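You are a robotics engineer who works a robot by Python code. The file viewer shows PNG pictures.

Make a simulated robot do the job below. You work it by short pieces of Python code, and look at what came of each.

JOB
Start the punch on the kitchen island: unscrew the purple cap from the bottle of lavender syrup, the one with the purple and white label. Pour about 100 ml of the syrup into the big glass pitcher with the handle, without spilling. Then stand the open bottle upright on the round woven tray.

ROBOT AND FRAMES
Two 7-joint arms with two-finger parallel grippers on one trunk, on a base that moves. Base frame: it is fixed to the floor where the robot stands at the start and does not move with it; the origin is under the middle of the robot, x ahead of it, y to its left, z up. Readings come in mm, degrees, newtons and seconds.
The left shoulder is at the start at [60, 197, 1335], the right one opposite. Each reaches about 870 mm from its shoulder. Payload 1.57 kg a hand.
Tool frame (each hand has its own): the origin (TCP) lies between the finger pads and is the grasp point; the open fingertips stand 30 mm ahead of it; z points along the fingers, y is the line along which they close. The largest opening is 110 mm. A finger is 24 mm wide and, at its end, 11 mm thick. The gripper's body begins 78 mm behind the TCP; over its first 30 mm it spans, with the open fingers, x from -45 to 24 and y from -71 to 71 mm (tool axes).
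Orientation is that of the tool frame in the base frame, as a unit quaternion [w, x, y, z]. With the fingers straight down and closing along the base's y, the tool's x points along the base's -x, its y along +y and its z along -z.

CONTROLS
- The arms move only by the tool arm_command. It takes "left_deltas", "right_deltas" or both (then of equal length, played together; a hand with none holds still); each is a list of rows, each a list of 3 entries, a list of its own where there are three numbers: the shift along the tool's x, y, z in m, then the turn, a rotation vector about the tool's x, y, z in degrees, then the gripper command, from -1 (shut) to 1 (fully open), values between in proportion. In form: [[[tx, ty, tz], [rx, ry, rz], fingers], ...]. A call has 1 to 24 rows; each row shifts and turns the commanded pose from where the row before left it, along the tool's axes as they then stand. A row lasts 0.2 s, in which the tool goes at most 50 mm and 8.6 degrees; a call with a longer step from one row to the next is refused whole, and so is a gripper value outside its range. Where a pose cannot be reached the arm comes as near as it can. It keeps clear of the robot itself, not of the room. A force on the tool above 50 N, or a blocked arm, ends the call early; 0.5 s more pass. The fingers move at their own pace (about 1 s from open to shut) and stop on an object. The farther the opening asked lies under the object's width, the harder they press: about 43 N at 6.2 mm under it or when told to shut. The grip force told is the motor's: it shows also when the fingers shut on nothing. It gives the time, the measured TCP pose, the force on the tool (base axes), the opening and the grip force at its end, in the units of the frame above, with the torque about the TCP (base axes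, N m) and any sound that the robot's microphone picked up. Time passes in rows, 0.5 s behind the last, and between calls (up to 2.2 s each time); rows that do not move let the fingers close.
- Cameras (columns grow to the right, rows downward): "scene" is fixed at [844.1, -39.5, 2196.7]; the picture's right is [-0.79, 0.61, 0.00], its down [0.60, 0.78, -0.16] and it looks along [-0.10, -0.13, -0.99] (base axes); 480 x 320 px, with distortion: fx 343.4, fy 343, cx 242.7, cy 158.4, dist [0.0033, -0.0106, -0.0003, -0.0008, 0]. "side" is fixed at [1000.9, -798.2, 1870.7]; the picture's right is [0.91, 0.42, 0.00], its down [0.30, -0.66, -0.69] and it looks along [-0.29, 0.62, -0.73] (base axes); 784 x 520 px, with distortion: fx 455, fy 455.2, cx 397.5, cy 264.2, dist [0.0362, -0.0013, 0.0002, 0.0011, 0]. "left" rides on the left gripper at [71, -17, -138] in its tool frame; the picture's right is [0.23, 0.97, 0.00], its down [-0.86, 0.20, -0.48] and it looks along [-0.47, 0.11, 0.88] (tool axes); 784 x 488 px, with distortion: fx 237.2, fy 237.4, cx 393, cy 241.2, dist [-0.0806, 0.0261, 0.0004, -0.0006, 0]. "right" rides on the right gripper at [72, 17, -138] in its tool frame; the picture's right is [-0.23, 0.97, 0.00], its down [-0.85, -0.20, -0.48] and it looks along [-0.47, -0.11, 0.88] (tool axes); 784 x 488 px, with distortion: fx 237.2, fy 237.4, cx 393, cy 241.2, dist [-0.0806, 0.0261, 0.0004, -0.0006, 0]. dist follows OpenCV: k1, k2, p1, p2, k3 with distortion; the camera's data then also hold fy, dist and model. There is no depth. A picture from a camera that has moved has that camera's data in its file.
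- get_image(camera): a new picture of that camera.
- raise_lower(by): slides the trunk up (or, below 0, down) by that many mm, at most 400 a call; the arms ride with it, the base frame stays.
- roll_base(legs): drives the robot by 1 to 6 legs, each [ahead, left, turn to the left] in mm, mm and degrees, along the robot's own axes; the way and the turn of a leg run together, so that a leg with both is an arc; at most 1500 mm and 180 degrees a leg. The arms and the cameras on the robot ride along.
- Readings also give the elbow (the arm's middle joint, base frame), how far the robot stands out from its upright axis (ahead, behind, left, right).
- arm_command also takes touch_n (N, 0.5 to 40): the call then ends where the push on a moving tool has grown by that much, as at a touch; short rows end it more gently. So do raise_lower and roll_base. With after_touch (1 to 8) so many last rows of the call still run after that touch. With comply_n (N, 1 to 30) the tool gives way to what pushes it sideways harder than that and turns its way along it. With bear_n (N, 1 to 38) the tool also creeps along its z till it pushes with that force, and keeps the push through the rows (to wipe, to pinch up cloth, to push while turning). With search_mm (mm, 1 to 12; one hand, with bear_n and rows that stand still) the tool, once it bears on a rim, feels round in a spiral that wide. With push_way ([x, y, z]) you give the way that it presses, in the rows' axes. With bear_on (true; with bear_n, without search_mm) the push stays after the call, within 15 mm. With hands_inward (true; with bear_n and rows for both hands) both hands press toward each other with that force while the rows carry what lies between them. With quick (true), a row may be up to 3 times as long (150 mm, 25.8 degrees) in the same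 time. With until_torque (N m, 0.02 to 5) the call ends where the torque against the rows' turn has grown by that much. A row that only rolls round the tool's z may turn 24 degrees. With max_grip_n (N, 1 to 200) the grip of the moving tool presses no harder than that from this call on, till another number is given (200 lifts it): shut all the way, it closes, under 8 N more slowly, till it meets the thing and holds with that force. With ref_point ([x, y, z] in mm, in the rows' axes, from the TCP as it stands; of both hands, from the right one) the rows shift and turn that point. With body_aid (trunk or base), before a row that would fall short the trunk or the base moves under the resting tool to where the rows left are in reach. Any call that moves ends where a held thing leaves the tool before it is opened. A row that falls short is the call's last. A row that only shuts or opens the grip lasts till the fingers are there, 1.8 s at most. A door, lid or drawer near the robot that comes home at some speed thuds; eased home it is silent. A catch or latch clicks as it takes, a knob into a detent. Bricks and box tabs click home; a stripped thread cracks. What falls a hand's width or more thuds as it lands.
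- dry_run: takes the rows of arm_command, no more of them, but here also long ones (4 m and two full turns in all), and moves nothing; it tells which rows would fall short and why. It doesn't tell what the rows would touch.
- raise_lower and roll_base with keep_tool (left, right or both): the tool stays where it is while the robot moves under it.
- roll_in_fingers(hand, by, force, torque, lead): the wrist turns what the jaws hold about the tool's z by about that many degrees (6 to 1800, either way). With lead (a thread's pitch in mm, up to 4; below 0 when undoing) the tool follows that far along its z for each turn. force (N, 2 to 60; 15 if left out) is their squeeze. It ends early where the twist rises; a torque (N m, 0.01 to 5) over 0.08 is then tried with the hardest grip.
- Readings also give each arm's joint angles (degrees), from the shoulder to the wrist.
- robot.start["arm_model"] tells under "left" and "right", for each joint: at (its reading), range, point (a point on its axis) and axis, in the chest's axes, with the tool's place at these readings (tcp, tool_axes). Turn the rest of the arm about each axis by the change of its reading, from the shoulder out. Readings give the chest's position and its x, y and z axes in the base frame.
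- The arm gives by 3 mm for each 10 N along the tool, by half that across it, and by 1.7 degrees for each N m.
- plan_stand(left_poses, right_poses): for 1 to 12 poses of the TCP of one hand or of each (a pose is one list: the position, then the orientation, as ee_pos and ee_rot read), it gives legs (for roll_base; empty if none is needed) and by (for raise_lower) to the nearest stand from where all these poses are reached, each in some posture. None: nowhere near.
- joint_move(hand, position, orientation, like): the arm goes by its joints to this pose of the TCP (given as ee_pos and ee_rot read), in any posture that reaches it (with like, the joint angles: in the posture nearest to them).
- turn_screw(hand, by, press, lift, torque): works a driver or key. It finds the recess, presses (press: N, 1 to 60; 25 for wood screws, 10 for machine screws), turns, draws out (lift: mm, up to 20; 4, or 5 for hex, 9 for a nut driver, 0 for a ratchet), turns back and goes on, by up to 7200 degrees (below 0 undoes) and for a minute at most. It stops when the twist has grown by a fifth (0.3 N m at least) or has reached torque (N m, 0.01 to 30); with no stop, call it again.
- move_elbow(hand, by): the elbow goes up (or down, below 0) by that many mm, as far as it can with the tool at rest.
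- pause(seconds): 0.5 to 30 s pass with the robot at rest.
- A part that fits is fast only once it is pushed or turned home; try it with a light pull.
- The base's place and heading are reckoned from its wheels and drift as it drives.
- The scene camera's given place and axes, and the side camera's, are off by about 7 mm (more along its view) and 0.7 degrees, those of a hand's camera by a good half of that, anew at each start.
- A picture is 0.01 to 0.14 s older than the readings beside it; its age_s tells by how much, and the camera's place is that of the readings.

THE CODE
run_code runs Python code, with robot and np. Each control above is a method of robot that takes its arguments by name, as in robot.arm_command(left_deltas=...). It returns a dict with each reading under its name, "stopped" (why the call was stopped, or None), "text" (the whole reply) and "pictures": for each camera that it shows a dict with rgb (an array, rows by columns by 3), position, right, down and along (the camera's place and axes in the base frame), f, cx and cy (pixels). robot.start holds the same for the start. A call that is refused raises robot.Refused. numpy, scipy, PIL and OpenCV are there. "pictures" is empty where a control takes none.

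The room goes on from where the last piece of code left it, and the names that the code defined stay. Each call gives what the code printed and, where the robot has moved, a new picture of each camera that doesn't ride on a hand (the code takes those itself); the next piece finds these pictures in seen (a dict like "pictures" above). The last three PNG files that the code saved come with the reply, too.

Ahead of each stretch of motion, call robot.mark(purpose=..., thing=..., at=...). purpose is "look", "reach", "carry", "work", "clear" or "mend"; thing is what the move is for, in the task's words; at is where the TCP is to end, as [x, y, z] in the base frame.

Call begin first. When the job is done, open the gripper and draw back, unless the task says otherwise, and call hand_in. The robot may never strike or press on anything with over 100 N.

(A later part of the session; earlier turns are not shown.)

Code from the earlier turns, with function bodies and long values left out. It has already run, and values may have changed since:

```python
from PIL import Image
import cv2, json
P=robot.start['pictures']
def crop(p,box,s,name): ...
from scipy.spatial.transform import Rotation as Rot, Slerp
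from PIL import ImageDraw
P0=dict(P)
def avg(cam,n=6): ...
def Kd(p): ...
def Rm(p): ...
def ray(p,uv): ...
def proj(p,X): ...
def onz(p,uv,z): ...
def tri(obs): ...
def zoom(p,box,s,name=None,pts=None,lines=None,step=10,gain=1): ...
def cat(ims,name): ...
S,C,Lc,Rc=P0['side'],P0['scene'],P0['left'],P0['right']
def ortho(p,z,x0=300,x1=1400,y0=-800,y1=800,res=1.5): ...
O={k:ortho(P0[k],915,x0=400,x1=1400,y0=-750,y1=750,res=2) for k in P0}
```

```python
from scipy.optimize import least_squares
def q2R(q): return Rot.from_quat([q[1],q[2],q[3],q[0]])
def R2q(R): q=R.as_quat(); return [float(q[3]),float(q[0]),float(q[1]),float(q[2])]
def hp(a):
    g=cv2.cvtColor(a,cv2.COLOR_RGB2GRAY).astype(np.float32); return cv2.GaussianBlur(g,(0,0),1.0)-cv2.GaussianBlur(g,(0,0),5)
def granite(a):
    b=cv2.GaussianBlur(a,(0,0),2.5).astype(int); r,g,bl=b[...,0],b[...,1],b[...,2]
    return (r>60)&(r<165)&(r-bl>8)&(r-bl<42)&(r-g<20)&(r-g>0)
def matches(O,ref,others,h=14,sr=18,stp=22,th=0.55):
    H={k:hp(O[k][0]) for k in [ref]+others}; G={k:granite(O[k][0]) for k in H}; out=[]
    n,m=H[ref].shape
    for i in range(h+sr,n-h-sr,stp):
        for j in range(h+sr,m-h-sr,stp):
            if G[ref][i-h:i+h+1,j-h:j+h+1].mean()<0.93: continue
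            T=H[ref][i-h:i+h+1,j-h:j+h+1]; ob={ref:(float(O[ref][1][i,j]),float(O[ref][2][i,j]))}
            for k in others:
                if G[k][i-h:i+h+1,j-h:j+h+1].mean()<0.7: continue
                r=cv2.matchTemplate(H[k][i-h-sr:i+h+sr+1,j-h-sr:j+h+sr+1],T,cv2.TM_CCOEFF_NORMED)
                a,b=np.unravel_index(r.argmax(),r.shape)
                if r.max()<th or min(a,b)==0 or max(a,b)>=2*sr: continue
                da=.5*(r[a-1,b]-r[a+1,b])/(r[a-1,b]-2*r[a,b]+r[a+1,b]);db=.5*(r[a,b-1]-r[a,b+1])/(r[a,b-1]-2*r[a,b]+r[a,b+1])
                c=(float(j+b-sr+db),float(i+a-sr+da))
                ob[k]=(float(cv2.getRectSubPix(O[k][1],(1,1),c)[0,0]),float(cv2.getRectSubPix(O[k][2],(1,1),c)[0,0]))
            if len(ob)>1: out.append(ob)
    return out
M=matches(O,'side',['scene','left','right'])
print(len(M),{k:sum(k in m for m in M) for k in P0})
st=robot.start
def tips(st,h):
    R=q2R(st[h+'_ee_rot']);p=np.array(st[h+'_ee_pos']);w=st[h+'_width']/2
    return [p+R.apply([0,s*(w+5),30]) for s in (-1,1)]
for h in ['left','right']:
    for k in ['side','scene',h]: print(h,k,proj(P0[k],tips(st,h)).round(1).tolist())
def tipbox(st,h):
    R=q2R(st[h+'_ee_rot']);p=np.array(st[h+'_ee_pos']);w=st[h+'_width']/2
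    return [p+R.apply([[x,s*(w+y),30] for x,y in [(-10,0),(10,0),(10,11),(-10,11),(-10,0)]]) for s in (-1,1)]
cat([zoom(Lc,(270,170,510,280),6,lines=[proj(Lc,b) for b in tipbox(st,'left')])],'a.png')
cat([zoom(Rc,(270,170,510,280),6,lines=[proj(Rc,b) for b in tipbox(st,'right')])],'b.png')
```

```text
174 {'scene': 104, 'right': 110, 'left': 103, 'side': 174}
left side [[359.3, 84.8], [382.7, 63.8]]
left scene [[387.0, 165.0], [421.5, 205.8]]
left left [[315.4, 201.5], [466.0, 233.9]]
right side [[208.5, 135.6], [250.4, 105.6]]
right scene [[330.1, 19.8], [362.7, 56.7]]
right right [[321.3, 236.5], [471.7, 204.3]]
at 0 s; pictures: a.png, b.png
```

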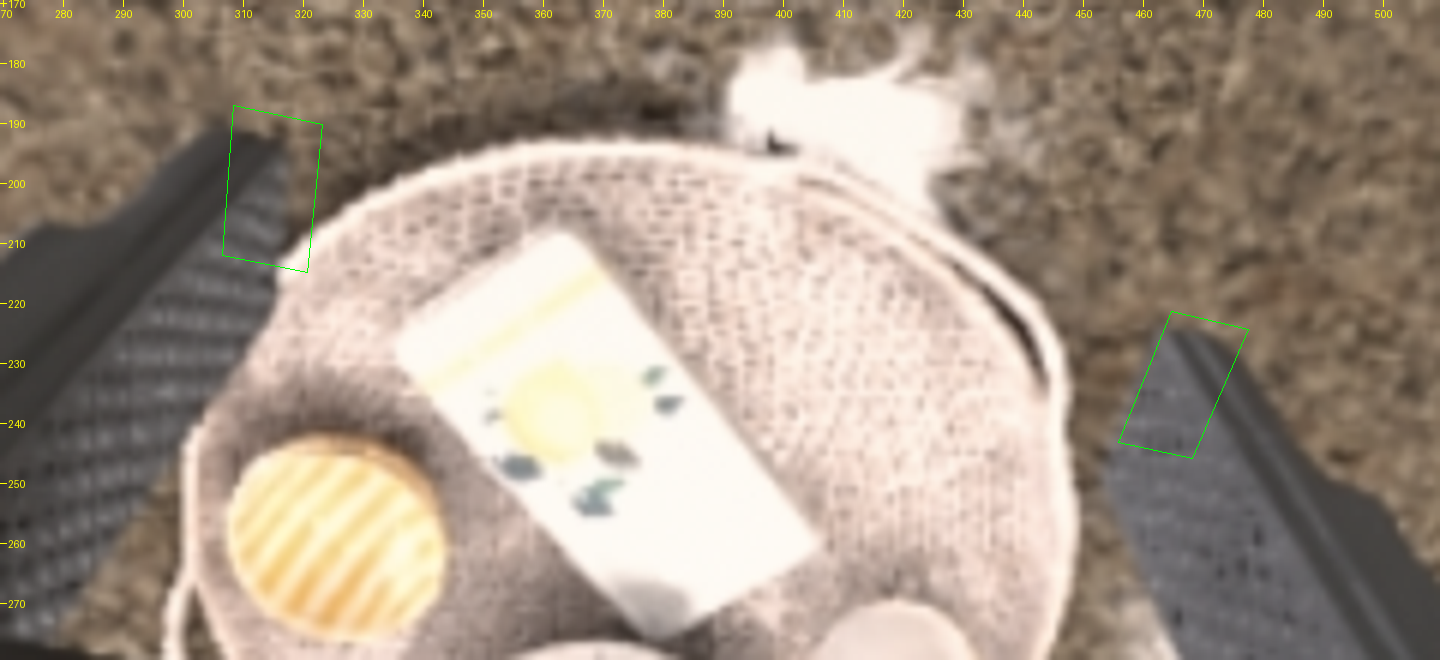

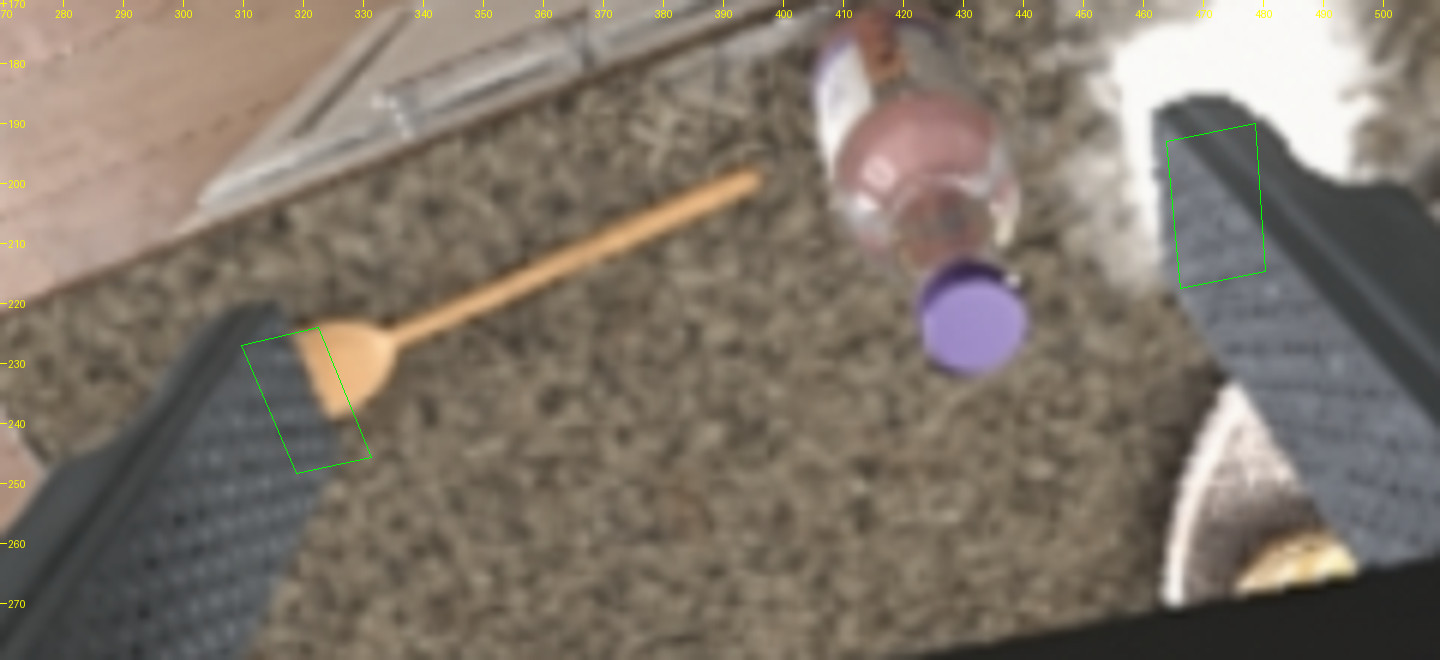

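```python
cams=['scene','side','left','right']
def corr(p,c):
    q=dict(p); R=Rm(p); U,_,Vt=np.linalg.svd(R); R=U@Vt
    q['position']=np.array(p['position'])+R.T@c[:3]; R2=Rot.from_rotvec(np.radians(c[3:])).as_matrix()@R
    q['right'],q['down'],q['along']=R2; return q
free=[{'side':(314.8,213.8),'scene':(297.7,108),'left':(182.8,134.7),'right':(431.8,223.6)},
 {'side':(427.3,401),'scene':(173.4,142)},{'side':(432.8,435.5),'scene':(145,126)},{'side':(436.2,500),'scene':(118.8,113)}]
known=[('side',tips(st,'left'),[(356,80.3),(380.3,59.5)]),('side',tips(st,'right'),[(204.3,131.3),(247,101)]),
 ('scene',tips(st,'left'),[(379,160),(413,200)]),('scene',tips(st,'right'),[(322,17),(354.3,54)])]
hf={'left':np.array([(317.5,193.5),(463,225)]),'right':np.array([(318,222),(462,188.5)])}
sc={'left':np.array([(479,581),(626,608),(962,661),(1079,677)])/2-.25,'right':np.array([(456,657),(573,639),(909,584),(1059,554)])/2-.25}
def nrm(p,uv):
    K,d=Kd(p); n=cv2.undistortPointsIter(np.array(uv,float).reshape(-1,1,2),K,d,None,None,(3,100,1e-9))[:,0]; return np.c_[n,np.ones(len(n))]
def onzv(p,n,z):
    v=n@Rm(p); return p['position']+v*((z-p['position'][2])/v[:,2])[:,None]
MM={k:(nrm(S,[m['side'] for m in M if k in m]),np.array([m[k] for m in M if k in m])) for k in ['scene','left','right']}
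def res(x,show=False):
    Q={k:corr(P0[k],x[6*i:6*i+6]) for i,k in enumerate(cams)}; z=x[24]; r=[]
    for i,k in enumerate(cams):
        s=np.array([5,5,9,.45,.45,.45])*(1 if i<2 else .6); r.append(x[6*i:6*i+6]/s)
    for k,(n,uv) in MM.items():
        e=(proj(Q[k],onzv(Q['side'],n,z))-uv); r.append(e.ravel()/.4)
        if show: print(k,np.median(abs(e)),abs(e).max())
    for f in free:
        X,e=tri([(Q[k],np.array(u)) for k,u in f.items()]); e=np.array([proj(Q[k],X)[0]-u for k,u in f.items()]); r.append(e.ravel()/.4)
        if show: print(X.round(1),e.round(1).tolist())
    for k,X,uv in known:
        e=proj(Q[k],X)-uv; r.append(e.ravel()/.8)
        if show: print(k,e.round(1).tolist())
    a,b,sx,sz,s1,s2=x[25:31]
    for h in hf:
        R=q2R(st[h+'_ee_rot']);p=np.array(st[h+'_ee_pos'])
        e=proj(Q[h],p+R.apply([[a,-b,30],[a,b,30]]))-hf[h]; r.append(e.ravel()/1.)
        e2=proj(Q[h],p+R.apply([[sx,y,sz] for y in (-s1,-s2,s2,s1)]))-sc[h]; r.append(e2.ravel()/1.5)
        if show: print(h,e.round(1).tolist(),e2.round(1).tolist())
    r.append([(a-10)/2,(b-55)/1])
    return np.concatenate(r)
x0=np.r_[np.zeros(24),915,10,55,18,-85,50,25]
sol=least_squares(res,x0,loss='soft_l1',f_scale=2,diff_step=None,x_scale=1.)
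res(sol.x,True); print(sol.x[:24].reshape(4,6).round(2),sol.x[24:].round(1))
print(np.sqrt(np.diag(np.linalg.inv(sol.jac.T@sol.jac))).round(2))
CC={k:sol.x[6*i:6*i+6] for i,k in enumerate(cams)}; ZT=sol.x[24]
Q={k:corr(P0[k],CC[k]) for k in cams}
```

```text
scene 0.03860686062212437 1.3308532589585411
left 0.046280714780039034 0.43921447828506643
right 0.05230233510918936 1.039288175842728
[ 515.9 -173.8 1207.4] [[-0.1, -0.2], [-0.3, 0.1], [0.1, -0.3], [0.1, -0.0]]
[ 879.5 -380.5 1002.6] [[-0.1, -0.0], [-0.0, 0.0]]
[ 921.  -467.2 1065.4] [[-0.4, -0.1], [-0.1, 0.1]]
[ 964.6 -561.4 1063. ] [[-0.1, -0.0], [-0.0, 0.0]]
side [[1.7, 0.5], [1.0, 0.4]]
side [[1.4, -0.3], [1.0, 0.1]]
scene [[1.3, -0.4], [1.3, -0.9]]
scene [[1.5, -0.0], [1.5, -0.8]]
left [[0.3, 1.6], [-1.1, 0.5]] [[0.5, -0.6], [0.4, -0.7], [-0.4, -0.4], [-0.5, -0.2]]
right [[-0.9, -1.8], [-0.1, -0.4]] [[-0.1, 0.9], [-0.8, 0.9], [-0.0, -0.2], [0.7, 0.5]]
[[  5.7    2.65 -13.72   0.47  -0.27  -0.59]
 [ -0.24   1.76   2.91   0.27  -0.24   0.14]
 [  4.69  -3.69  -1.86   0.17   0.5   -0.36]
 [  3.49   2.51   0.35   0.26   0.15   0.02]] [916.6  10.   56.4  23.8 -89.6  45.6  25.1]
[2.84 1.93 1.96 0.09 0.13 0.11 2.07 1.22 2.24 0.04 0.08 0.08 0.44 1.11
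 0.88 0.08 0.07 0.09 0.54 1.11 0.91 0.07 0.06 0.09 1.53 1.13 0.48 1.62
 1.56 1.12 0.64]
at 0 s; pictures: none, as the robot has not moved
```

```python
S,C,Lc,Rc=Q['side'],Q['scene'],Q['left'],Q['right']
B=np.array([515.9,-173.8])
def circ(c,r,z,n=48):
    t=np.linspace(0,2*np.pi,n); return np.c_[c[0]+r*np.cos(t),c[1]+r*np.sin(t),np.full(n,z)]
prof=[(35,0),(35,135),(35,170),(17,215),(16,272),(16,291)]
ln=lambda p:[proj(p,circ(B,r,ZT+h)) for r,h in prof]
cat([zoom(S,(290,200,360,320),8,lines=ln(S)),zoom(C,(260,90,320,150),12,lines=ln(C))],'a.png')
cat([zoom(Lc,(160,90,300,170),7,lines=ln(Lc)),zoom(Rc,(390,160,460,245),9,lines=ln(Rc))],'b.png')
print('pitcher',tri([(S,(516.5,405.5)),(C,(126.2,164.7))]))
print('bluecap',tri([(S,(543.3,502)),(C,(80,143.5)),(Lc,(118,332))]))
cat([zoom(S,(395,115,595,325),4,step=20),zoom(C,(195,180,355,320),5,step=20)],'c.png')
```

```text
pitcher (array([1038.69639462, -379.89120464, 1120.86485519]), [[-0.4, -0.1], [-0.1, 0.1]])
bluecap (array([1110.37667798, -519.83751643, 1140.64028499]), [[0.1, -0.3], [-0.2, -0.0], [0.1, -0.2]])
at 0 s; pictures: a.png, b.png, c.png
```

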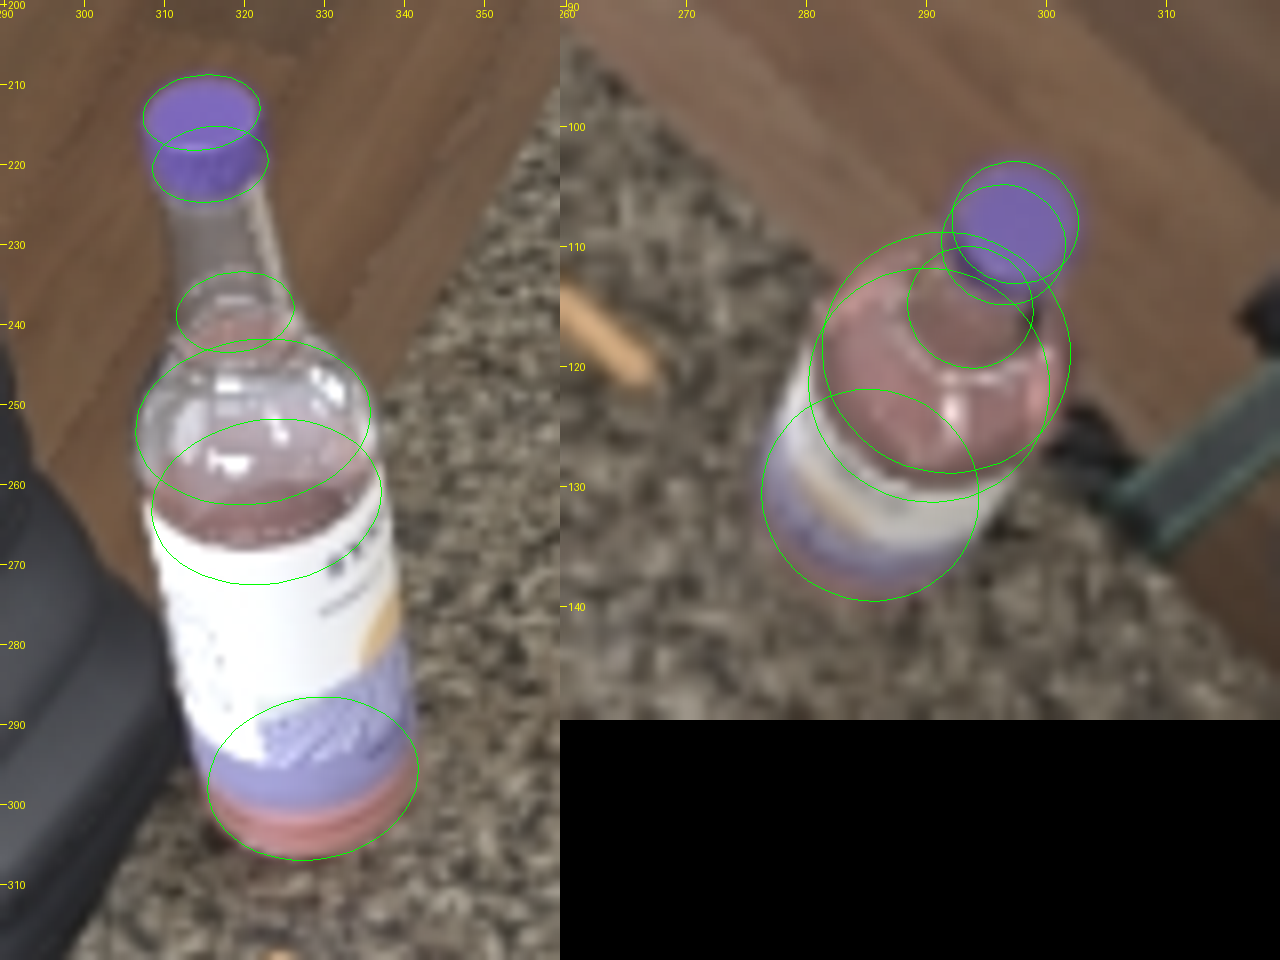

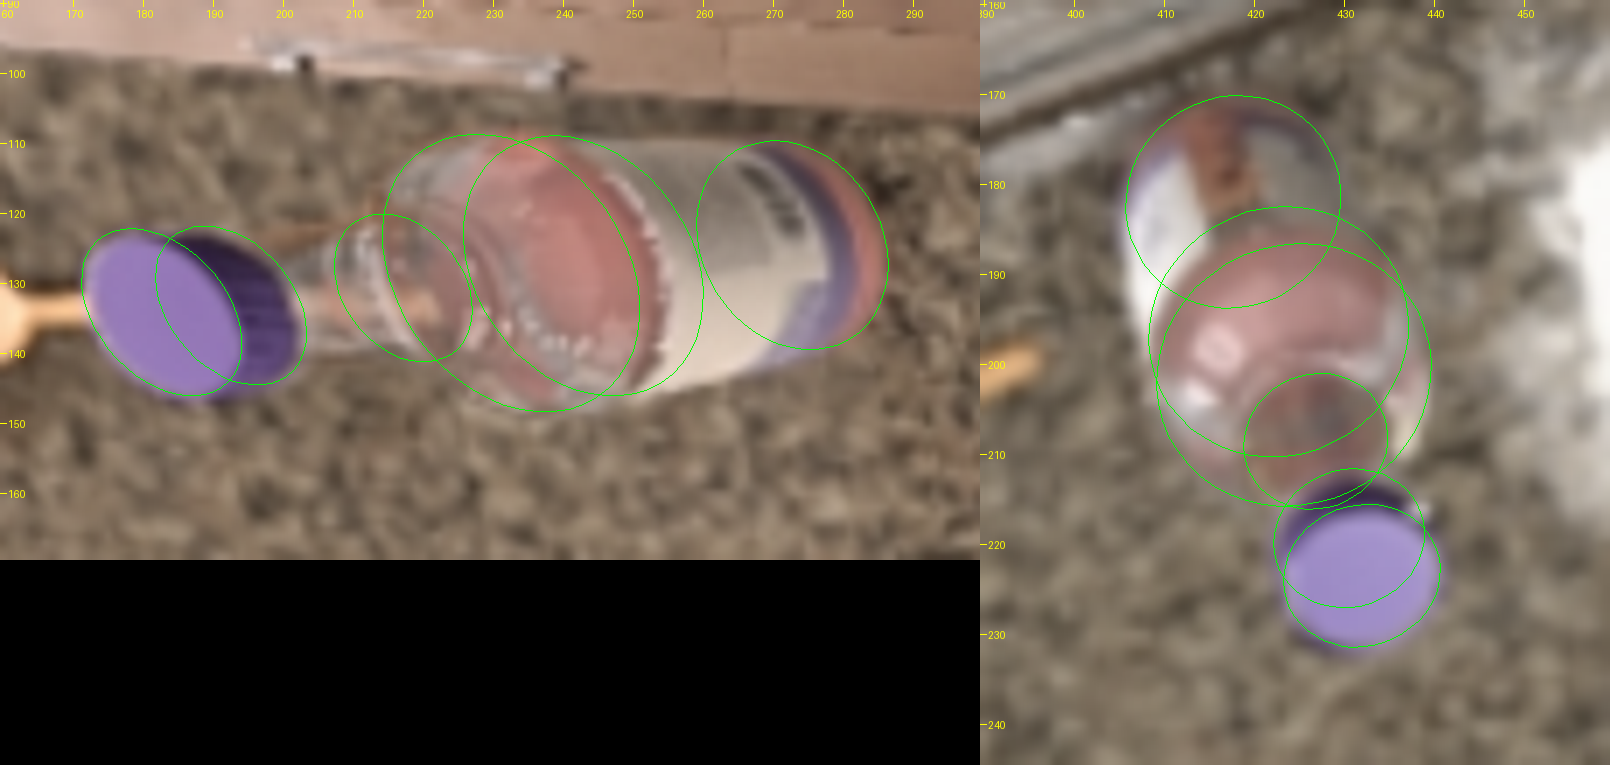

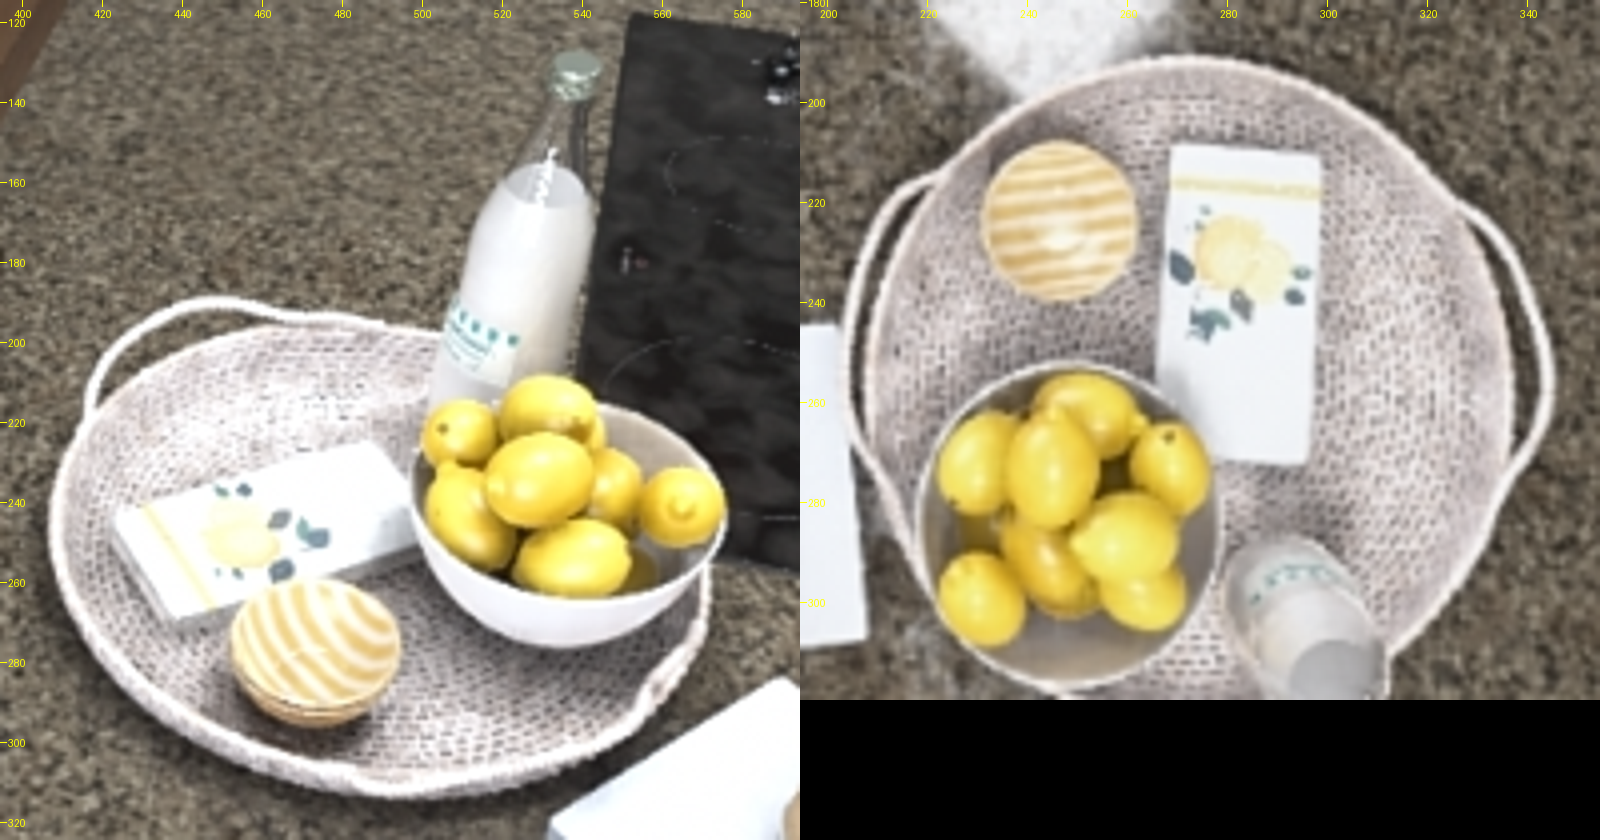

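```python
def fitcirc(obs,x0):
    def f(x):
        r=[]
        for p,uvs in obs:
            X=onzv(p,nrm(p,uvs),x[2]); r.append(np.hypot(X[:,0]-x[0],X[:,1]-x[1])-x[3])
        return np.concatenate(r)
    s=least_squares(f,x0); return s.x.round(1),s.fun.round(1)
print('tray rim',fitcirc([(S,[(407.5,245),(418,274),(445,299),(470,308),(530,308),(570,270),(440,203),(470,195)]),(C,[(273,191.5),(240,200),(209,255),(310,203),(336.5,255),(325,294),(218,290)]),(Lc,[(370,194),(330,203),(447,255)])],[840,130,970,220]))
print('pitcher rim',fitcirc([(S,[(487,402),(493,386),(511,377.7),(535,387),(545,408),(540,425)]),(C,[(110.8,166),(115,175.5),(126,180),(141.5,164),(138,154.5)])],[1038,-380,1120,50]))
print('bowl rim',fitcirc([(S,[(498,238),(510,256),(538,264.5),(565,257),(575,240),(560,219)]),(C,[(248,252),(218,285),(248,317),(278.5,285),(227,262)])],[960,160,1020,100]))
nap=[[(S,(423,243)),(C,(298.5,211)),(Lc,(363,207))],[(S,(437.5,269.5)),(C,(268.5,208)),(Lc,(335,224))],[(S,(487,225)),(C,(296,272)),(Lc,(406,260))],[(C,(264.5,270.5)),(Lc,(379,277))]]
NAP=[tri(o)[0] for o in nap]; print([tri(o) for o in nap])
print('box',tri([(S,(473,274.5)),(C,(246.3,223.5)),(Lc,(325,260.5))]))
print('milk cap',tri([(S,(538.5,131)),(Rc,(660,331))]))
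print('lemon top',tri([(S,(529,234)),(C,(245,273))]))
O2={k:ortho(Q[k],925,x0=550,x1=1100,y0=-150,y1=450,res=1) for k in Q}
cat([Image.fromarray(O2[k][0]) for k in ['side','scene','left']],'a.png')
im=Image.fromarray(ortho(C,ZT,x0=300,x1=1400,y0=-750,y1=500,res=1)[0]); d=ImageDraw.Draw(im)
for x in range(300,1400,100): d.line([(0,1400-x),(15,1400-x)],fill='yellow'); d.text((18,1400-x-5),str(x),fill='yellow')
for y in range(-700,500,100): d.line([(500-y,0),(500-y,15)],fill='yellow'); d.text((500-y-8,18),str(y),fill='yellow')
im.save('b.png')
print('edge',onz(Lc,(45,83),ZT),onz(Lc,(724,150),ZT),onz(Lc,(250,102.5),ZT))
```

```text
tray rim (array([849.9, 152.5, 951.7, 228.7]), array([-1.8, -2.2,  5.1,  3.6,  4.8,  1.8,  0.4,  7. , -2.2, -2.1, -4.4,
        3.1,  0.1, -3.5, -4.6, -4.6,  0.1, -0.7]))
pitcher rim (array([1037.5, -378.8, 1125. ,   49. ]), array([ 0.9, -1.1,  0.3,  1.2, -0.5,  0.9, -0.4, -1. , -0.1, -0.2, -0.1]))
bowl rim (array([ 967.5,  164.1, 1029.5,  102.3]), array([-1.9,  6.5,  2.5, -4.8, -0. ,  5. , -0.2, -1.4,  0.5, -4.2, -2.1]))
[(array([675.94481366,  90.76426397, 947.66320461]), [[-0.7, 0.3], [0.1, -0.1], [0.4, 0.9]]), (array([751.12957878,  17.21906026, 938.87934238]), [[-0.4, 1.1], [1.1, -0.1], [-0.1, 1.3]]), (array([820.31979281, 250.09297893, 943.06810858]), [[-0.3, 0.0], [-0.3, -0.0], [0.3, 0.2]]), (array([904.32379092, 178.31206955, 942.07604822]), [[0.1, 0.2], [-0.2, -0.1]])]
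box (array([852.31912764,   7.21167795, 979.99988992]), [[-0.0, 0.1], [0.1, -0.1], [0.1, 0.2]])
milk cap (array([ 892.47548357,  310.9030829 , 1244.75804543]), [[0.2, -0.4], [-0.6, -0.3]])
lemon top (array([ 952.40955424,  124.58121919, 1064.74725604]), [[-0.1, -0.0], [-0.0, 0.1]])
edge [ 543.80381259 -687.96859344  916.62917848] [ 309.35103582 1004.29516792  916.62917848] [ 475.10649146 -230.15911896  916.62917848]
at 0 s; pictures: a.png, b.png
```

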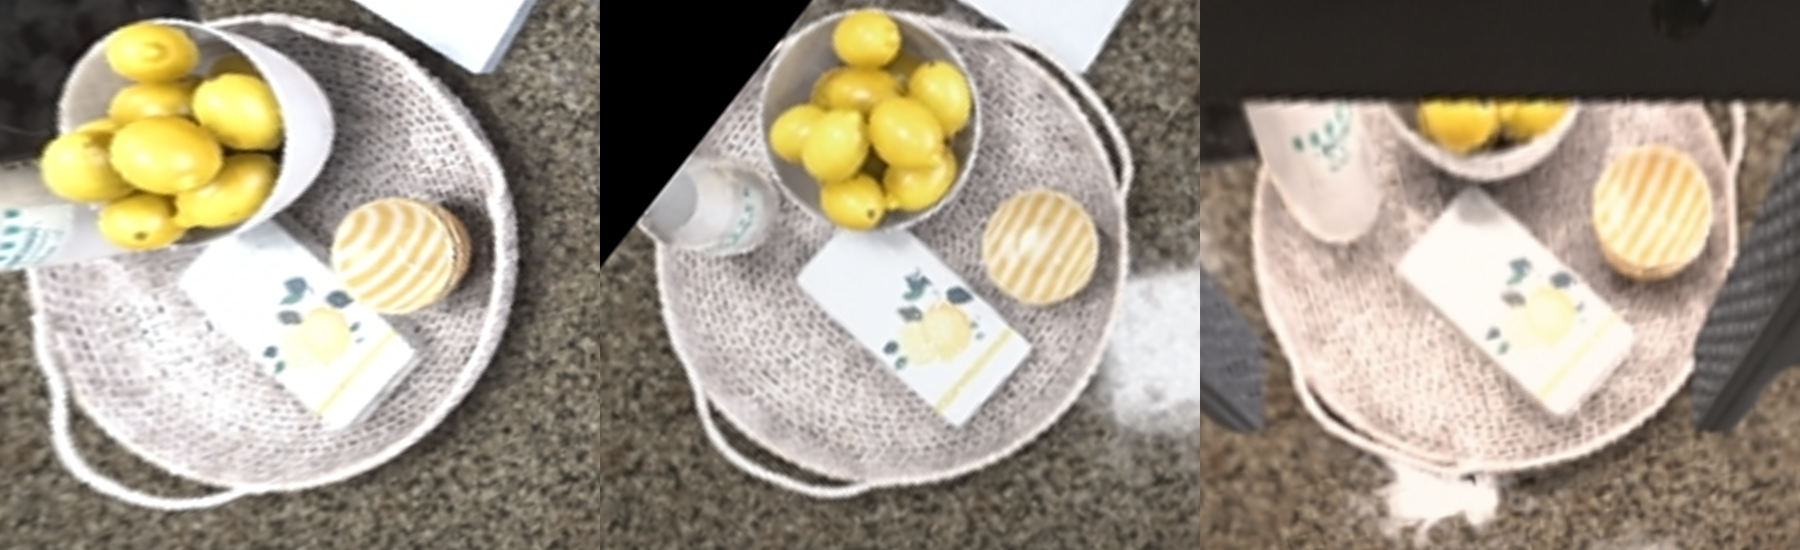

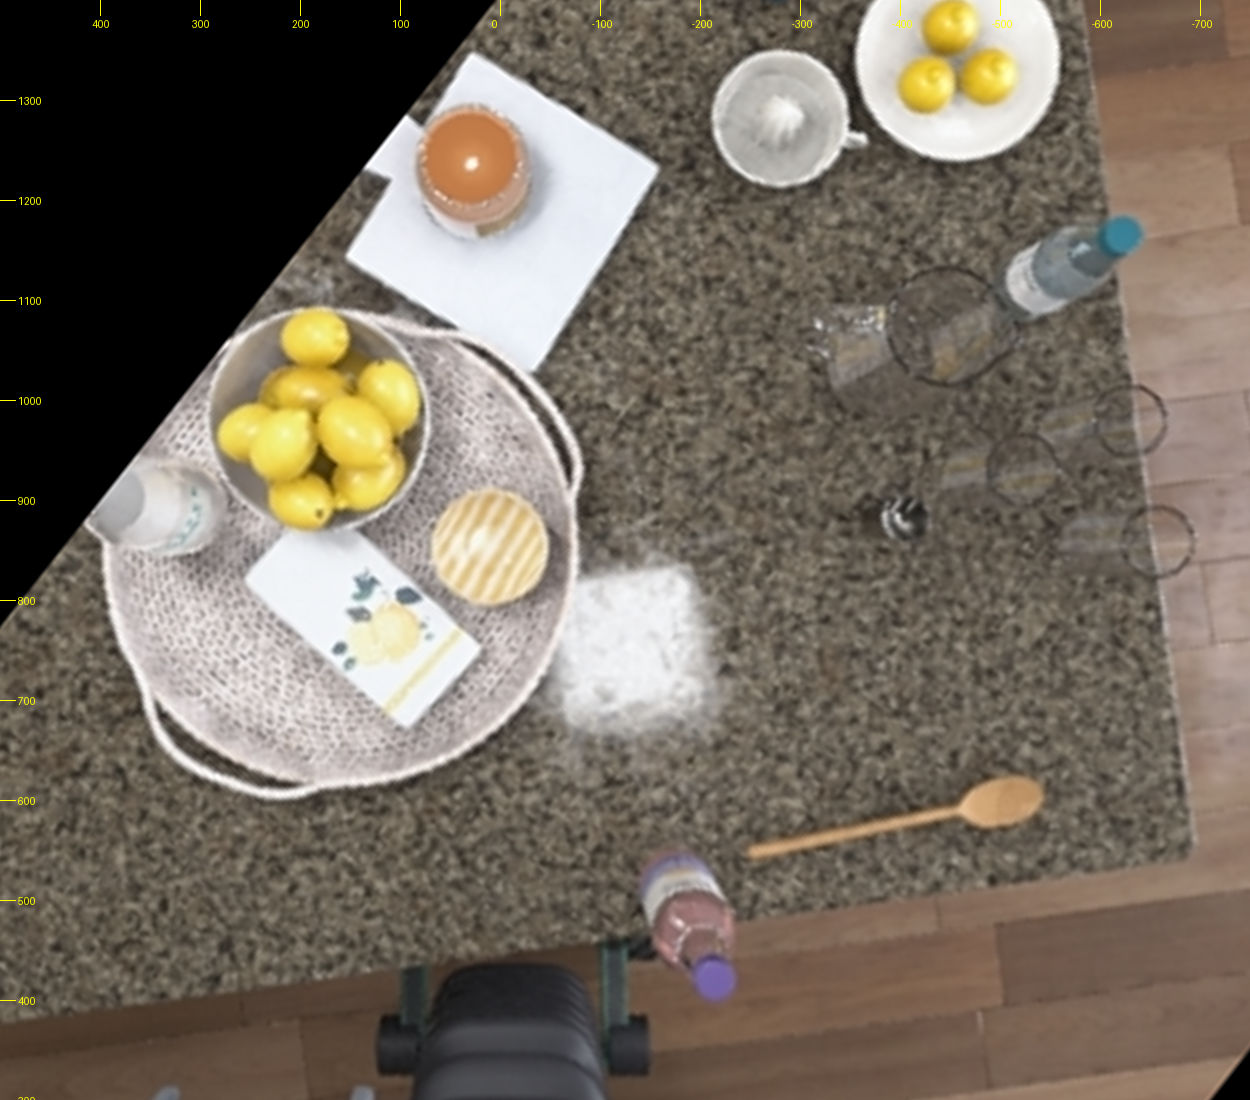

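```python
AM=robot.start['arm_model']
def fk(h,q):
    m=AM[h]; R=np.eye(3); t=np.zeros(3); pts=[]
    for i in range(7):
        a=np.array(m['axis'][i]);a=a/np.linalg.norm(a);p=np.array(m['point'][i]); pts.append(R@p+t)
        Ri=Rot.from_rotvec(a*np.radians(q[i]-m['at'][i])).as_matrix(); t=t+R@(p-Ri@p); R=R@Ri
    return R@np.array(m['tcp'])+t, R@np.array(m['tool_axes']).T, np.array(pts)
def sideR(yaw,roll=0,pitch=0,up=True):
    # tool z horizontal at yaw; tool x up; roll about z (+ = clockwise seen from behind)
    z=np.array([np.cos(np.radians(yaw)),np.sin(np.radians(yaw)),0]);x=np.array([0,0,1. if up else -1.]);y=np.cross(z,x)
    return Rot.from_matrix(np.c_[x,y,z])*Rot.from_euler('z',roll,degrees=True)*Rot.from_euler('y',-pitch,degrees=True)
def ik(h,p,R,q0,base=(0,0,0),cz=1333.3,w=0.02):
    Rb=Rot.from_euler('z',base[2],degrees=True); pl=Rb.inv().apply(np.array(p)-[base[0],base[1],cz])-[4,0,0]; Rl=(Rb.inv()*R)
    rg=np.array(AM[h]['range']); q0=np.clip(q0,rg[:,0]+.1,rg[:,1]-.1)
    def f(q):
        a,b,_=fk(h,q); return np.r_[a-pl,3*np.degrees((Rot.from_matrix(b)*Rl.inv()).as_rotvec()),w*(q-q0)]
    s=least_squares(f,q0,bounds=(rg[:,0],rg[:,1])); e=Rb.apply(fk(h,s.x)[2][3])+[base[0],base[1],cz]
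    return s.x.round(0),round(float(np.linalg.norm(s.fun[:6])),1),e.round(0)
print(sideR(0,0,20).apply([0,0,1]),sideR(0,90).apply([1,0,0]))
cat([zoom(Lc,(320,0,450,120),6),zoom(Rc,(350,0,520,160),5)],'a.png')
print('gap',onz(Rc,(416.5,184),ZT+135)[:2]-B, onz(Rc,(418,186),ZT+151)[:2]-B)
pose=lambda p,R:[float(v) for v in p]+R2q(R)
r=robot.plan_stand(right_poses=[pose([516,-174,1032],sideR(45)),pose([975,-230,1170],sideR(22,88)),pose([749,243,1040],sideR(40))],left_poses=[pose([516,-174,1210],q2R([0,0,1,0]))])
print(r['text'])
```

```text
[ 0.93969262  0.         -0.34202014] [ 0.00000000e+00 -1.00000000e+00  3.33066907e-16]
gap [-34.10372732  -8.90732801] [-33.32207407  -6.94415182]
legs: [[150.0, -150.0, 0.0], [0.0, 0.0, 30.0]]
by: 0.0
at 0 s; pictures: scene, side, a.png
```

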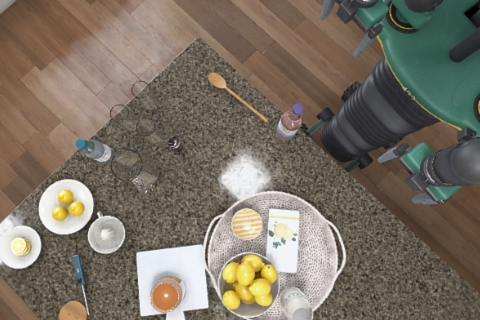

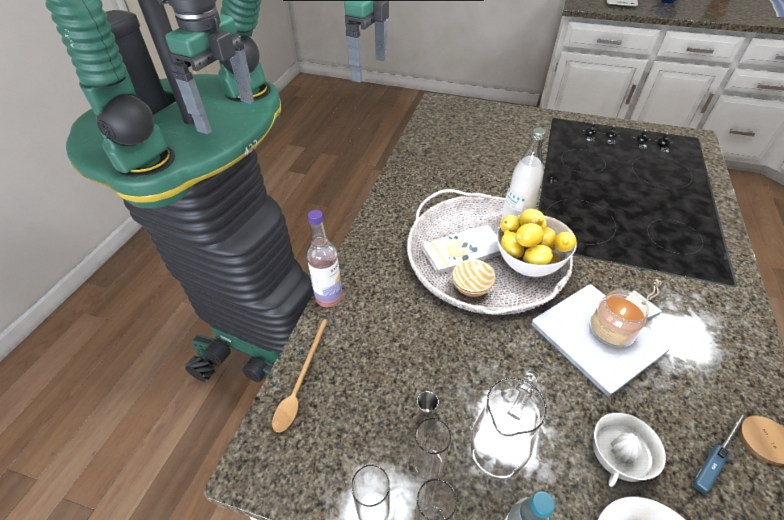

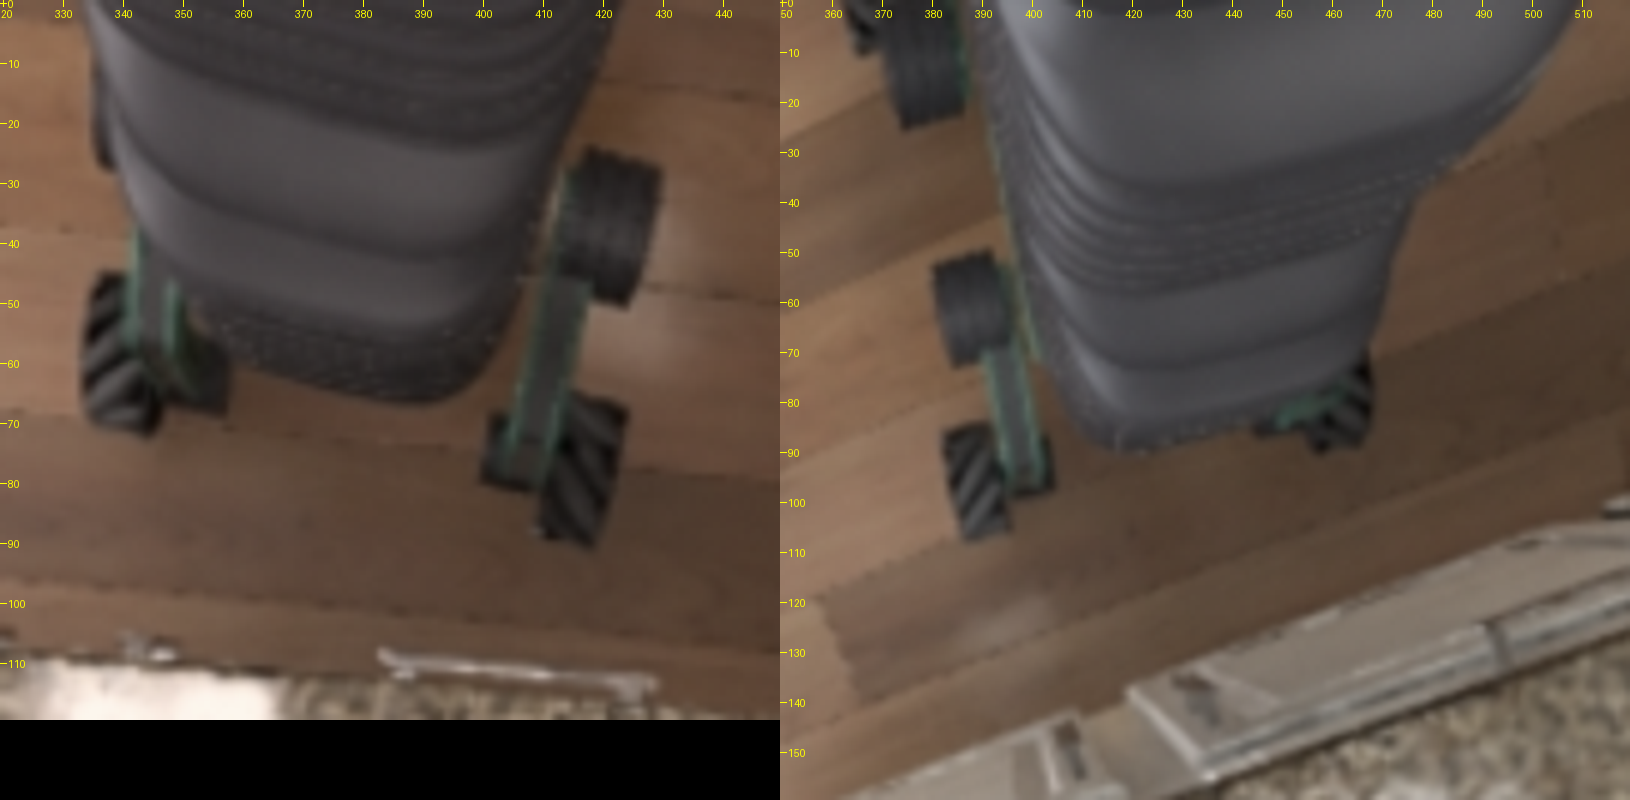

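```python
print('wheelR',onz(Lc,(340,71.5),50),onz(Rc,(391,107),50),'wheelL',onz(Lc,(414,90),50))
print('trunk front',tri([(Lc,(360,62)),(Rc,(416,90))]))
print('door bottom',onz(Rc,(420,137.5),100),onz(Rc,(500,105),100))
print('handle',tri([(Lc,(195,96)),(Rc,(332,186))]), onz(Lc,(405,112),830))
print('chest logo',tri([(S,(251,145)),(C,(408,93))]))
print('plate',[onz(C,u,1225).round() for u in [(372,25),(377,40),(385,60),(408,93),(440,121),(460,129)]],[onz(S,u,1225).round() for u in [(68,150),(80,178),(120,197),(150,201),(200,182),(250,142)]])
import itertools
rng=np.random.default_rng(0)
def allik(h,p,R,base,n=25,cz=1333.3):
    rg=np.array(AM[h]['range']);out=[]
    for i in range(n):
        q,e,el=ik(h,p,R,rng.uniform(rg[:,0],rg[:,1])*.8,base,cz,w=0.005)
        if e<1.5: out.append((q,el))
    out.sort(key=lambda a:-a[1][2]); return out
base=(140,-50,8)
for nm,p,R in [('grasp up',[516,-174,1032],sideR(55)),('grasp dn',[516,-174,1060],sideR(55,up=False)),('pour',[975,-230,1170],sideR(22,88)),('tray',[749,243,1040],sideR(45))]:
    print(nm)
    for q,el in allik('right',p,R,base,16): print('  ',q,el)
```

```text
wheelR [ 284.71237336 -207.16388418   50.        ] [ 285.86396003 -207.75973603   50.        ] wheelL [284.56487631 204.95564339  50.        ]
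trunk front (array([248.73413699, -72.78623352, 280.44669676]), [[0.3, -0.6], [-0.1, 0.6]])
door bottom [483.52149196 -78.14508898 100.        ] [408.79556212 398.0589204  100.        ]
handle (array([ 498.7230786 , -466.5020853 ,  780.07456084]), [[0.1, -0.3], [-0.0, 0.3]]) [416.89463918 151.0833943  830.        ]
chest logo (array([ 214.14599831,   -1.50682694, 1199.68641653]), [[0.3, 0.1], [0.1, -0.2]])
plate [array([ 169., -234., 1225.]), array([ 190., -187., 1225.]), array([ 215., -123., 1225.]), array([ 231.,   -2., 1225.]), array([ 215.,  121., 1225.]), array([ 185.,  175., 1225.])] [array([-140., -243., 1225.]), array([ -20., -312., 1225.]), array([ 114., -324., 1225.]), array([ 182., -307., 1225.]), array([ 233., -207., 1225.]), array([ 232.,  -21., 1225.])]
grasp up
   [  59.   86.    5.  122. -102.  -78.  154.] [ 422. -479. 1321.]
   [ 62.  86.   7. 122.  77.  76. -25.] [ 413. -486. 1320.]
   [ 27.  89. -15. 122.  97. 110. -27.] [ 516. -347. 1307.]
   [  75.   89.   15.  122. -113.  -62.  159.] [ 354. -520. 1306.]
   [ 106.  102.   31.  122. -151.  -37. -172.] [ 204. -534. 1239.]
   [ 106.  102.   31.  122. -151.  -37. -172.] [ 204. -534. 1239.]
   [ 106.  102.   31.  122. -151.  -37. -172.] [ 204. -534. 1239.]
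   [ 106.  102.   31.  122. -151.  -37. -172.] [ 204. -534. 1239.]
   [ 106.  102.   31.  122. -151.  -37. -172.] [ 204. -534. 1239.]
   [ 109.  104.   33.  122. -157.  -36. -167.] [ 189. -529. 1230.]
   [110. 105.  33. 122.  20.  35.  16.] [ 183. -527. 1225.]
   [124. 114.  37. 122. -13.  34.  45.] [ 125. -490. 1180.]
   [ 125.  115.   38.  122.  164.  -34. -133.] [ 120. -486. 1176.]
   [-94. 150. -22. 122. -99. 115.  93.] [ 212. -108. 1050.]
grasp dn
   [ 54.  81.   2. 127. -98. -84. -27.] [ 443. -459. 1351.]
   [ 45.  81.  -4. 127. -94. -92. -28.] [ 472. -427. 1350.]
   [  62.   81.    8.  127. -103.  -75.  -25.] [ 410. -488. 1347.]
   [  64.   82.    9.  127. -104.  -73.  -25.] [ 402. -494. 1346.]
   [  69.   82.   12.  127. -107.  -69.  -23.] [ 383. -506. 1342.]
   [  71.   83.   13.  127. -108.  -67.  -23.] [ 375. -511. 1339.]
   [  22.   85.  -18.  127.  -82. -115.  -27.] [ 524. -325. 1328.]
   [  22.   85.  -18.  127.  -82. -115.  -27.] [ 524. -325. 1328.]
   [ 82.  86.  20. 127.  64.  56. 162.] [ 321. -534. 1322.]
   [  93.   91.   26.  127. -127.  -46.  -10.] [ 270. -544. 1299.]
   [ 115.  105.   37.  127.   11.   31. -154.] [ 157. -523. 1228.]
   [ 118.  106.   38.  127.    5.   31. -148.] [ 147. -517. 1219.]
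   [ 118.  107.   38.  127.    4.   31. -147.] [ 146. -516. 1218.]
   [ -94.  149.  -23.  127.   82. -115.   99.] [ 212. -107. 1050.]
   [-126.  153.   -2.  127.   91.  -99.  100.] [ 150. -157. 1042.]
pour
   [ 13.  74.  -7.  68. -34. -60. -66.] [ 531. -269. 1389.]
   [  5.  75. -21.  68. -26. -64. -58.] [ 534. -235. 1381.]
   [  4.  76. -23.  68. 155.  65. 123.] [ 534. -229. 1379.]
   [ 40.  82.  41.  68. 120.  40.  90.] [ 501. -381. 1353.]
   [ 43.  84.  47.  68. -63. -36. -93.] [ 495. -393. 1341.]
   [-13.  91. -60.  68.   0. -69. -32.] [ 525. -153. 1311.]
   [ 52. 101.  74.  68. 101.  19.  74.] [ 468. -422. 1269.]
   [-17. 101. -75.  68.  12. -68. -21.] [ 514. -139. 1267.]
   [ 53. 108.  85.  68.  93.  11.  70.] [ 458. -420. 1237.]
   [-18. 115. -96.  68.  27. -63.  -7.] [ 494. -142. 1207.]
   [-18. 116. -97.  68.  28. -63.  -6.] [ 493. -143. 1204.]
   [ 52. 119. 102.  68.  -2.   1. 149.] [ 446. -404. 1191.]
   [  52.  120.  103.   68.  -42.    1. -172.] [ 445. -402. 1188.]
   [  -8.  134. -133.   68.   48.  -51.   13.] [ 463. -195. 1137.]
tray
   [-25.  89.  13.  69. -13. -66. 172.] [ 482.  -62. 1307.]
   [-25.  89.  13.  69. -13. -66. 172.] [ 482.  -62. 1307.]
   [-25.  89.  13.  69. -13. -66. 172.] [ 482.  -62. 1307.]
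   [-22.  90.  18.  69. 164.  65. -11.] [ 489.  -74. 1303.]
   [ -52.   93.  -29.   69. -164.   65.   23.] [ 392.   23. 1289.]
   [-14.  93.  30.  69. 156.  62. -20.] [ 504. -106. 1287.]
   [ -56.   95.  -35.   69. -159.   63.   28.] [ 376.   31. 1278.]
   [ -1. 104.  53.  69. -40. -53. 143.] [ 512. -163. 1237.]
   [ -1. 105.  54.  69. 140.  53. -38.] [ 512. -164. 1236.]
   [  0. 106.  56.  69. 138.  52. -39.] [ 511. -168. 1230.]
   [  0. 106.  56.  69. 138.  51. -40.] [ 511. -169. 1228.]
   [  2. 109.  60.  69. -45. -49. 138.] [ 508. -177. 1218.]
   [  6. 116.  70.  69. -51. -43. 130.] [ 496. -193. 1187.]
   [  8. 125.  82.  69. 122.  36. -59.] [ 476. -203. 1152.]
   [  8. 137. 100.  69. 114.  25. -70.] [ 441. -202. 1111.]
at 0 s; pictures: none, as the robot has not moved
```

```python
ST=dict(robot.start)
def cur(h): return np.array(ST[h+'_ee_pos'],float),q2R(ST[h+'_ee_rot'])
def rows_from(p,R,poses):
    out=[]
    for p2,R2,g in poses:
        p2=np.array(p2,float); out.append([(R.inv().apply(p2-p)/1000).tolist(),np.degrees((R.inv()*R2).as_rotvec()).tolist(),float(g)]); p,R=p2,R2
    return out
def as_if(base,poses):
    b0=ST['robot x, y, heading']; Rb=Rot.from_euler('z',b0[2]-base[2],degrees=True)
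    return [(Rb.apply(np.array(p,float)-[base[0],base[1],0])+[b0[0],b0[1],0],Rb*R,g) for p,R,g in poses]
DOWN=q2R([0,0,1,0])
def downR(yaw): return Rot.from_euler('z',yaw,degrees=True)*DOWN
PC=np.array([1038,-379.3]); HG=115; LIP=np.array([288.5-HG,13,0])
def pourpose(tilt,yaw=42,back=15,z=1145):
    R=sideR(yaw,tilt); d=np.array([np.sin(np.radians(yaw)),-np.cos(np.radians(yaw))])
    return np.r_[PC-back*d,z]-R.apply(LIP),R
print(pourpose(85)[0])
print('handle',tri([(S,(530,373)),(C,(145.5,191))]),tri([(S,(524,386)),(C,(135,180))]))
qa=np.array(ST['right_joint angles']);qb=np.array([62,86,7,122,77,76,-25.])
for base in [(142,-50,8),(136,0,8),(148,-100,8)]:
    Rs=downR(base[2]); sl=Slerp([0,1],Rot.concatenate([Rs,sideR(45)]))
    seq=[([580,-330,1400],sl(.25),1),([560,-420,1260],sl(.55),1),([490,-380,1110],sl(.85),1),([438,-252,1032],sideR(45),1),([516,-174,1032],sideR(45),1),
     ([560,-180,1130],sideR(45),1),([860,-200,1150],sideR(42,20),1),(*pourpose(70,z=1180),1),(*pourpose(90),1),(*pourpose(70,z=1180),1),([820,-150,1150],sideR(42,0),1),([749,243,1120],sideR(48),1),([749,243,1036],sideR(48),1),([669,154,1050],sideR(48),1)]
    r=robot.dry_run(right_deltas=rows_from(*cur('right'),as_if(base,seq))); print(base,r['text'])
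print(r.keys())
```

```text
[ 911.55251256 -238.86583798 1142.82900971]
handle (array([1046.9911738 , -282.14454411, 1081.99209152]), [[-0.6, -0.1], [-0.3, 0.3]]) (array([1045.30024745, -327.15893625, 1104.53300152]), [[1.3, 0.2], [0.5, -0.5]])
(142, -50, 8) every row is in reach
(136, 0, 8) every row is in reach
(148, -100, 8) every row is in reach
dict_keys(['stopped', 'text', 'every row is in reach', 'pictures'])
at 0 s; pictures: scene, side
```

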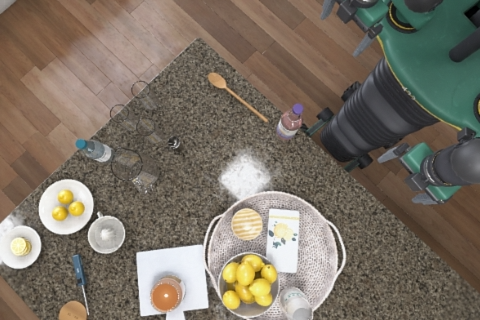

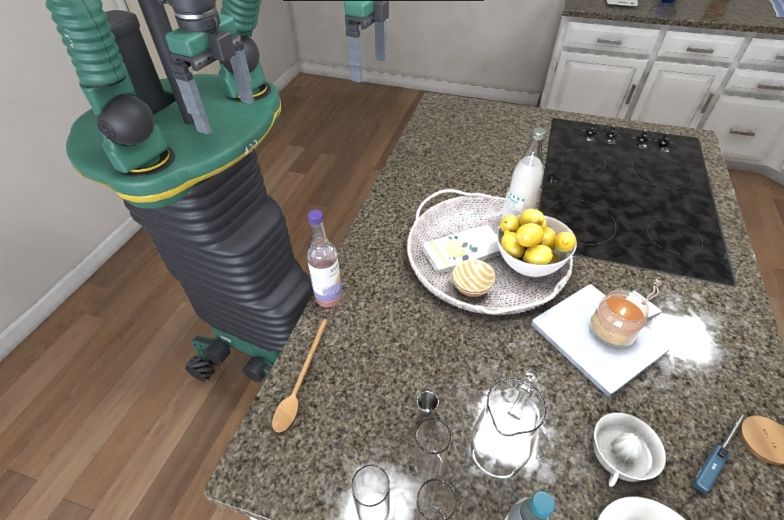

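```python
print(robot.dry_run(left_deltas=rows_from(*cur('left'),as_if((140,-50,8),[([516,-174,1300],downR(-60),0),([516,-174,1219],downR(-60),0),([516,-174,1260],downR(0),0),([560,30,1200],downR(0),0),([560,30,947],downR(0),0)])))['text'])
robot.mark(purpose='reach',thing='bottle of lavender syrup',at=[516,-174,1032])
def upd(r,show=True):
    for k,v in r.items():
        if k not in('pictures','text'): ST[k]=v
    if show: print(r['text'])
    return r
r=upd(robot.roll_base(legs=[[135,-62,8]]))
def hand(c,n=3): return corr(avg(c,n),CC[c])
L1,R1=hand('left'),hand('right')
cat([Image.fromarray(L1['rgb']),Image.fromarray(R1['rgb'])],'a.png')
```

```text
left hand would fall short: row 1, 2, 3, 4 (row 1: the arm would meet the other arm; short by 73.0 mm and 13.0 degrees; another posture of the arm reaches the last pose; with body_aid the robot looks for a place from which the rows are in reach)
clock: 2.0
left_ee_pos: [617.3, 152.6, 1429.9]
left_ee_rot: [-0.002, -0.071, 0.997, 0.002]
left_contact_force: [0.1, -0.8, -0.6]
left_wrist_torque: [0.05, -0.03, -0.01]
left_width: 110.0
left_grip_force: 0.1
left_joint angles: [-7.8, 19.9, 0.2, 65.7, -0.1, 94.4, 8.0]
left_elbow: [308.2, 154.2, 1613.3]
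right_ee_pos: [557.8, -214.4, 1465.8]
right_ee_rot: [-0.002, -0.073, 0.997, 0.0]
right_contact_force: [-0.4, 0.2, -0.5]
right_wrist_torque: [-0.02, -0.01, 0.02]
right_width: 110.0
right_grip_force: 0.0
right_joint angles: [2.8, -1.7, -1.2, 86.6, 0.0, 95.2, -4.0]
right_elbow: [249.1, -237.7, 1642.8]
trunk travel left (down, up): [-830.0, 160.0]
robot x, y, heading: [137.8, -52.2, 8.1]
stands out: [549.0, 315.0, 301.0, 293.0]
chest position: [140.2, -51.9, 1332.9]
chest axes: [[0.9898, 0.1421, -0.0022], [-0.1421, 0.9898, 0.0012], [0.0023, -0.0008, 1.0]]
at 2 s; pictures: scene, side, a.png
```

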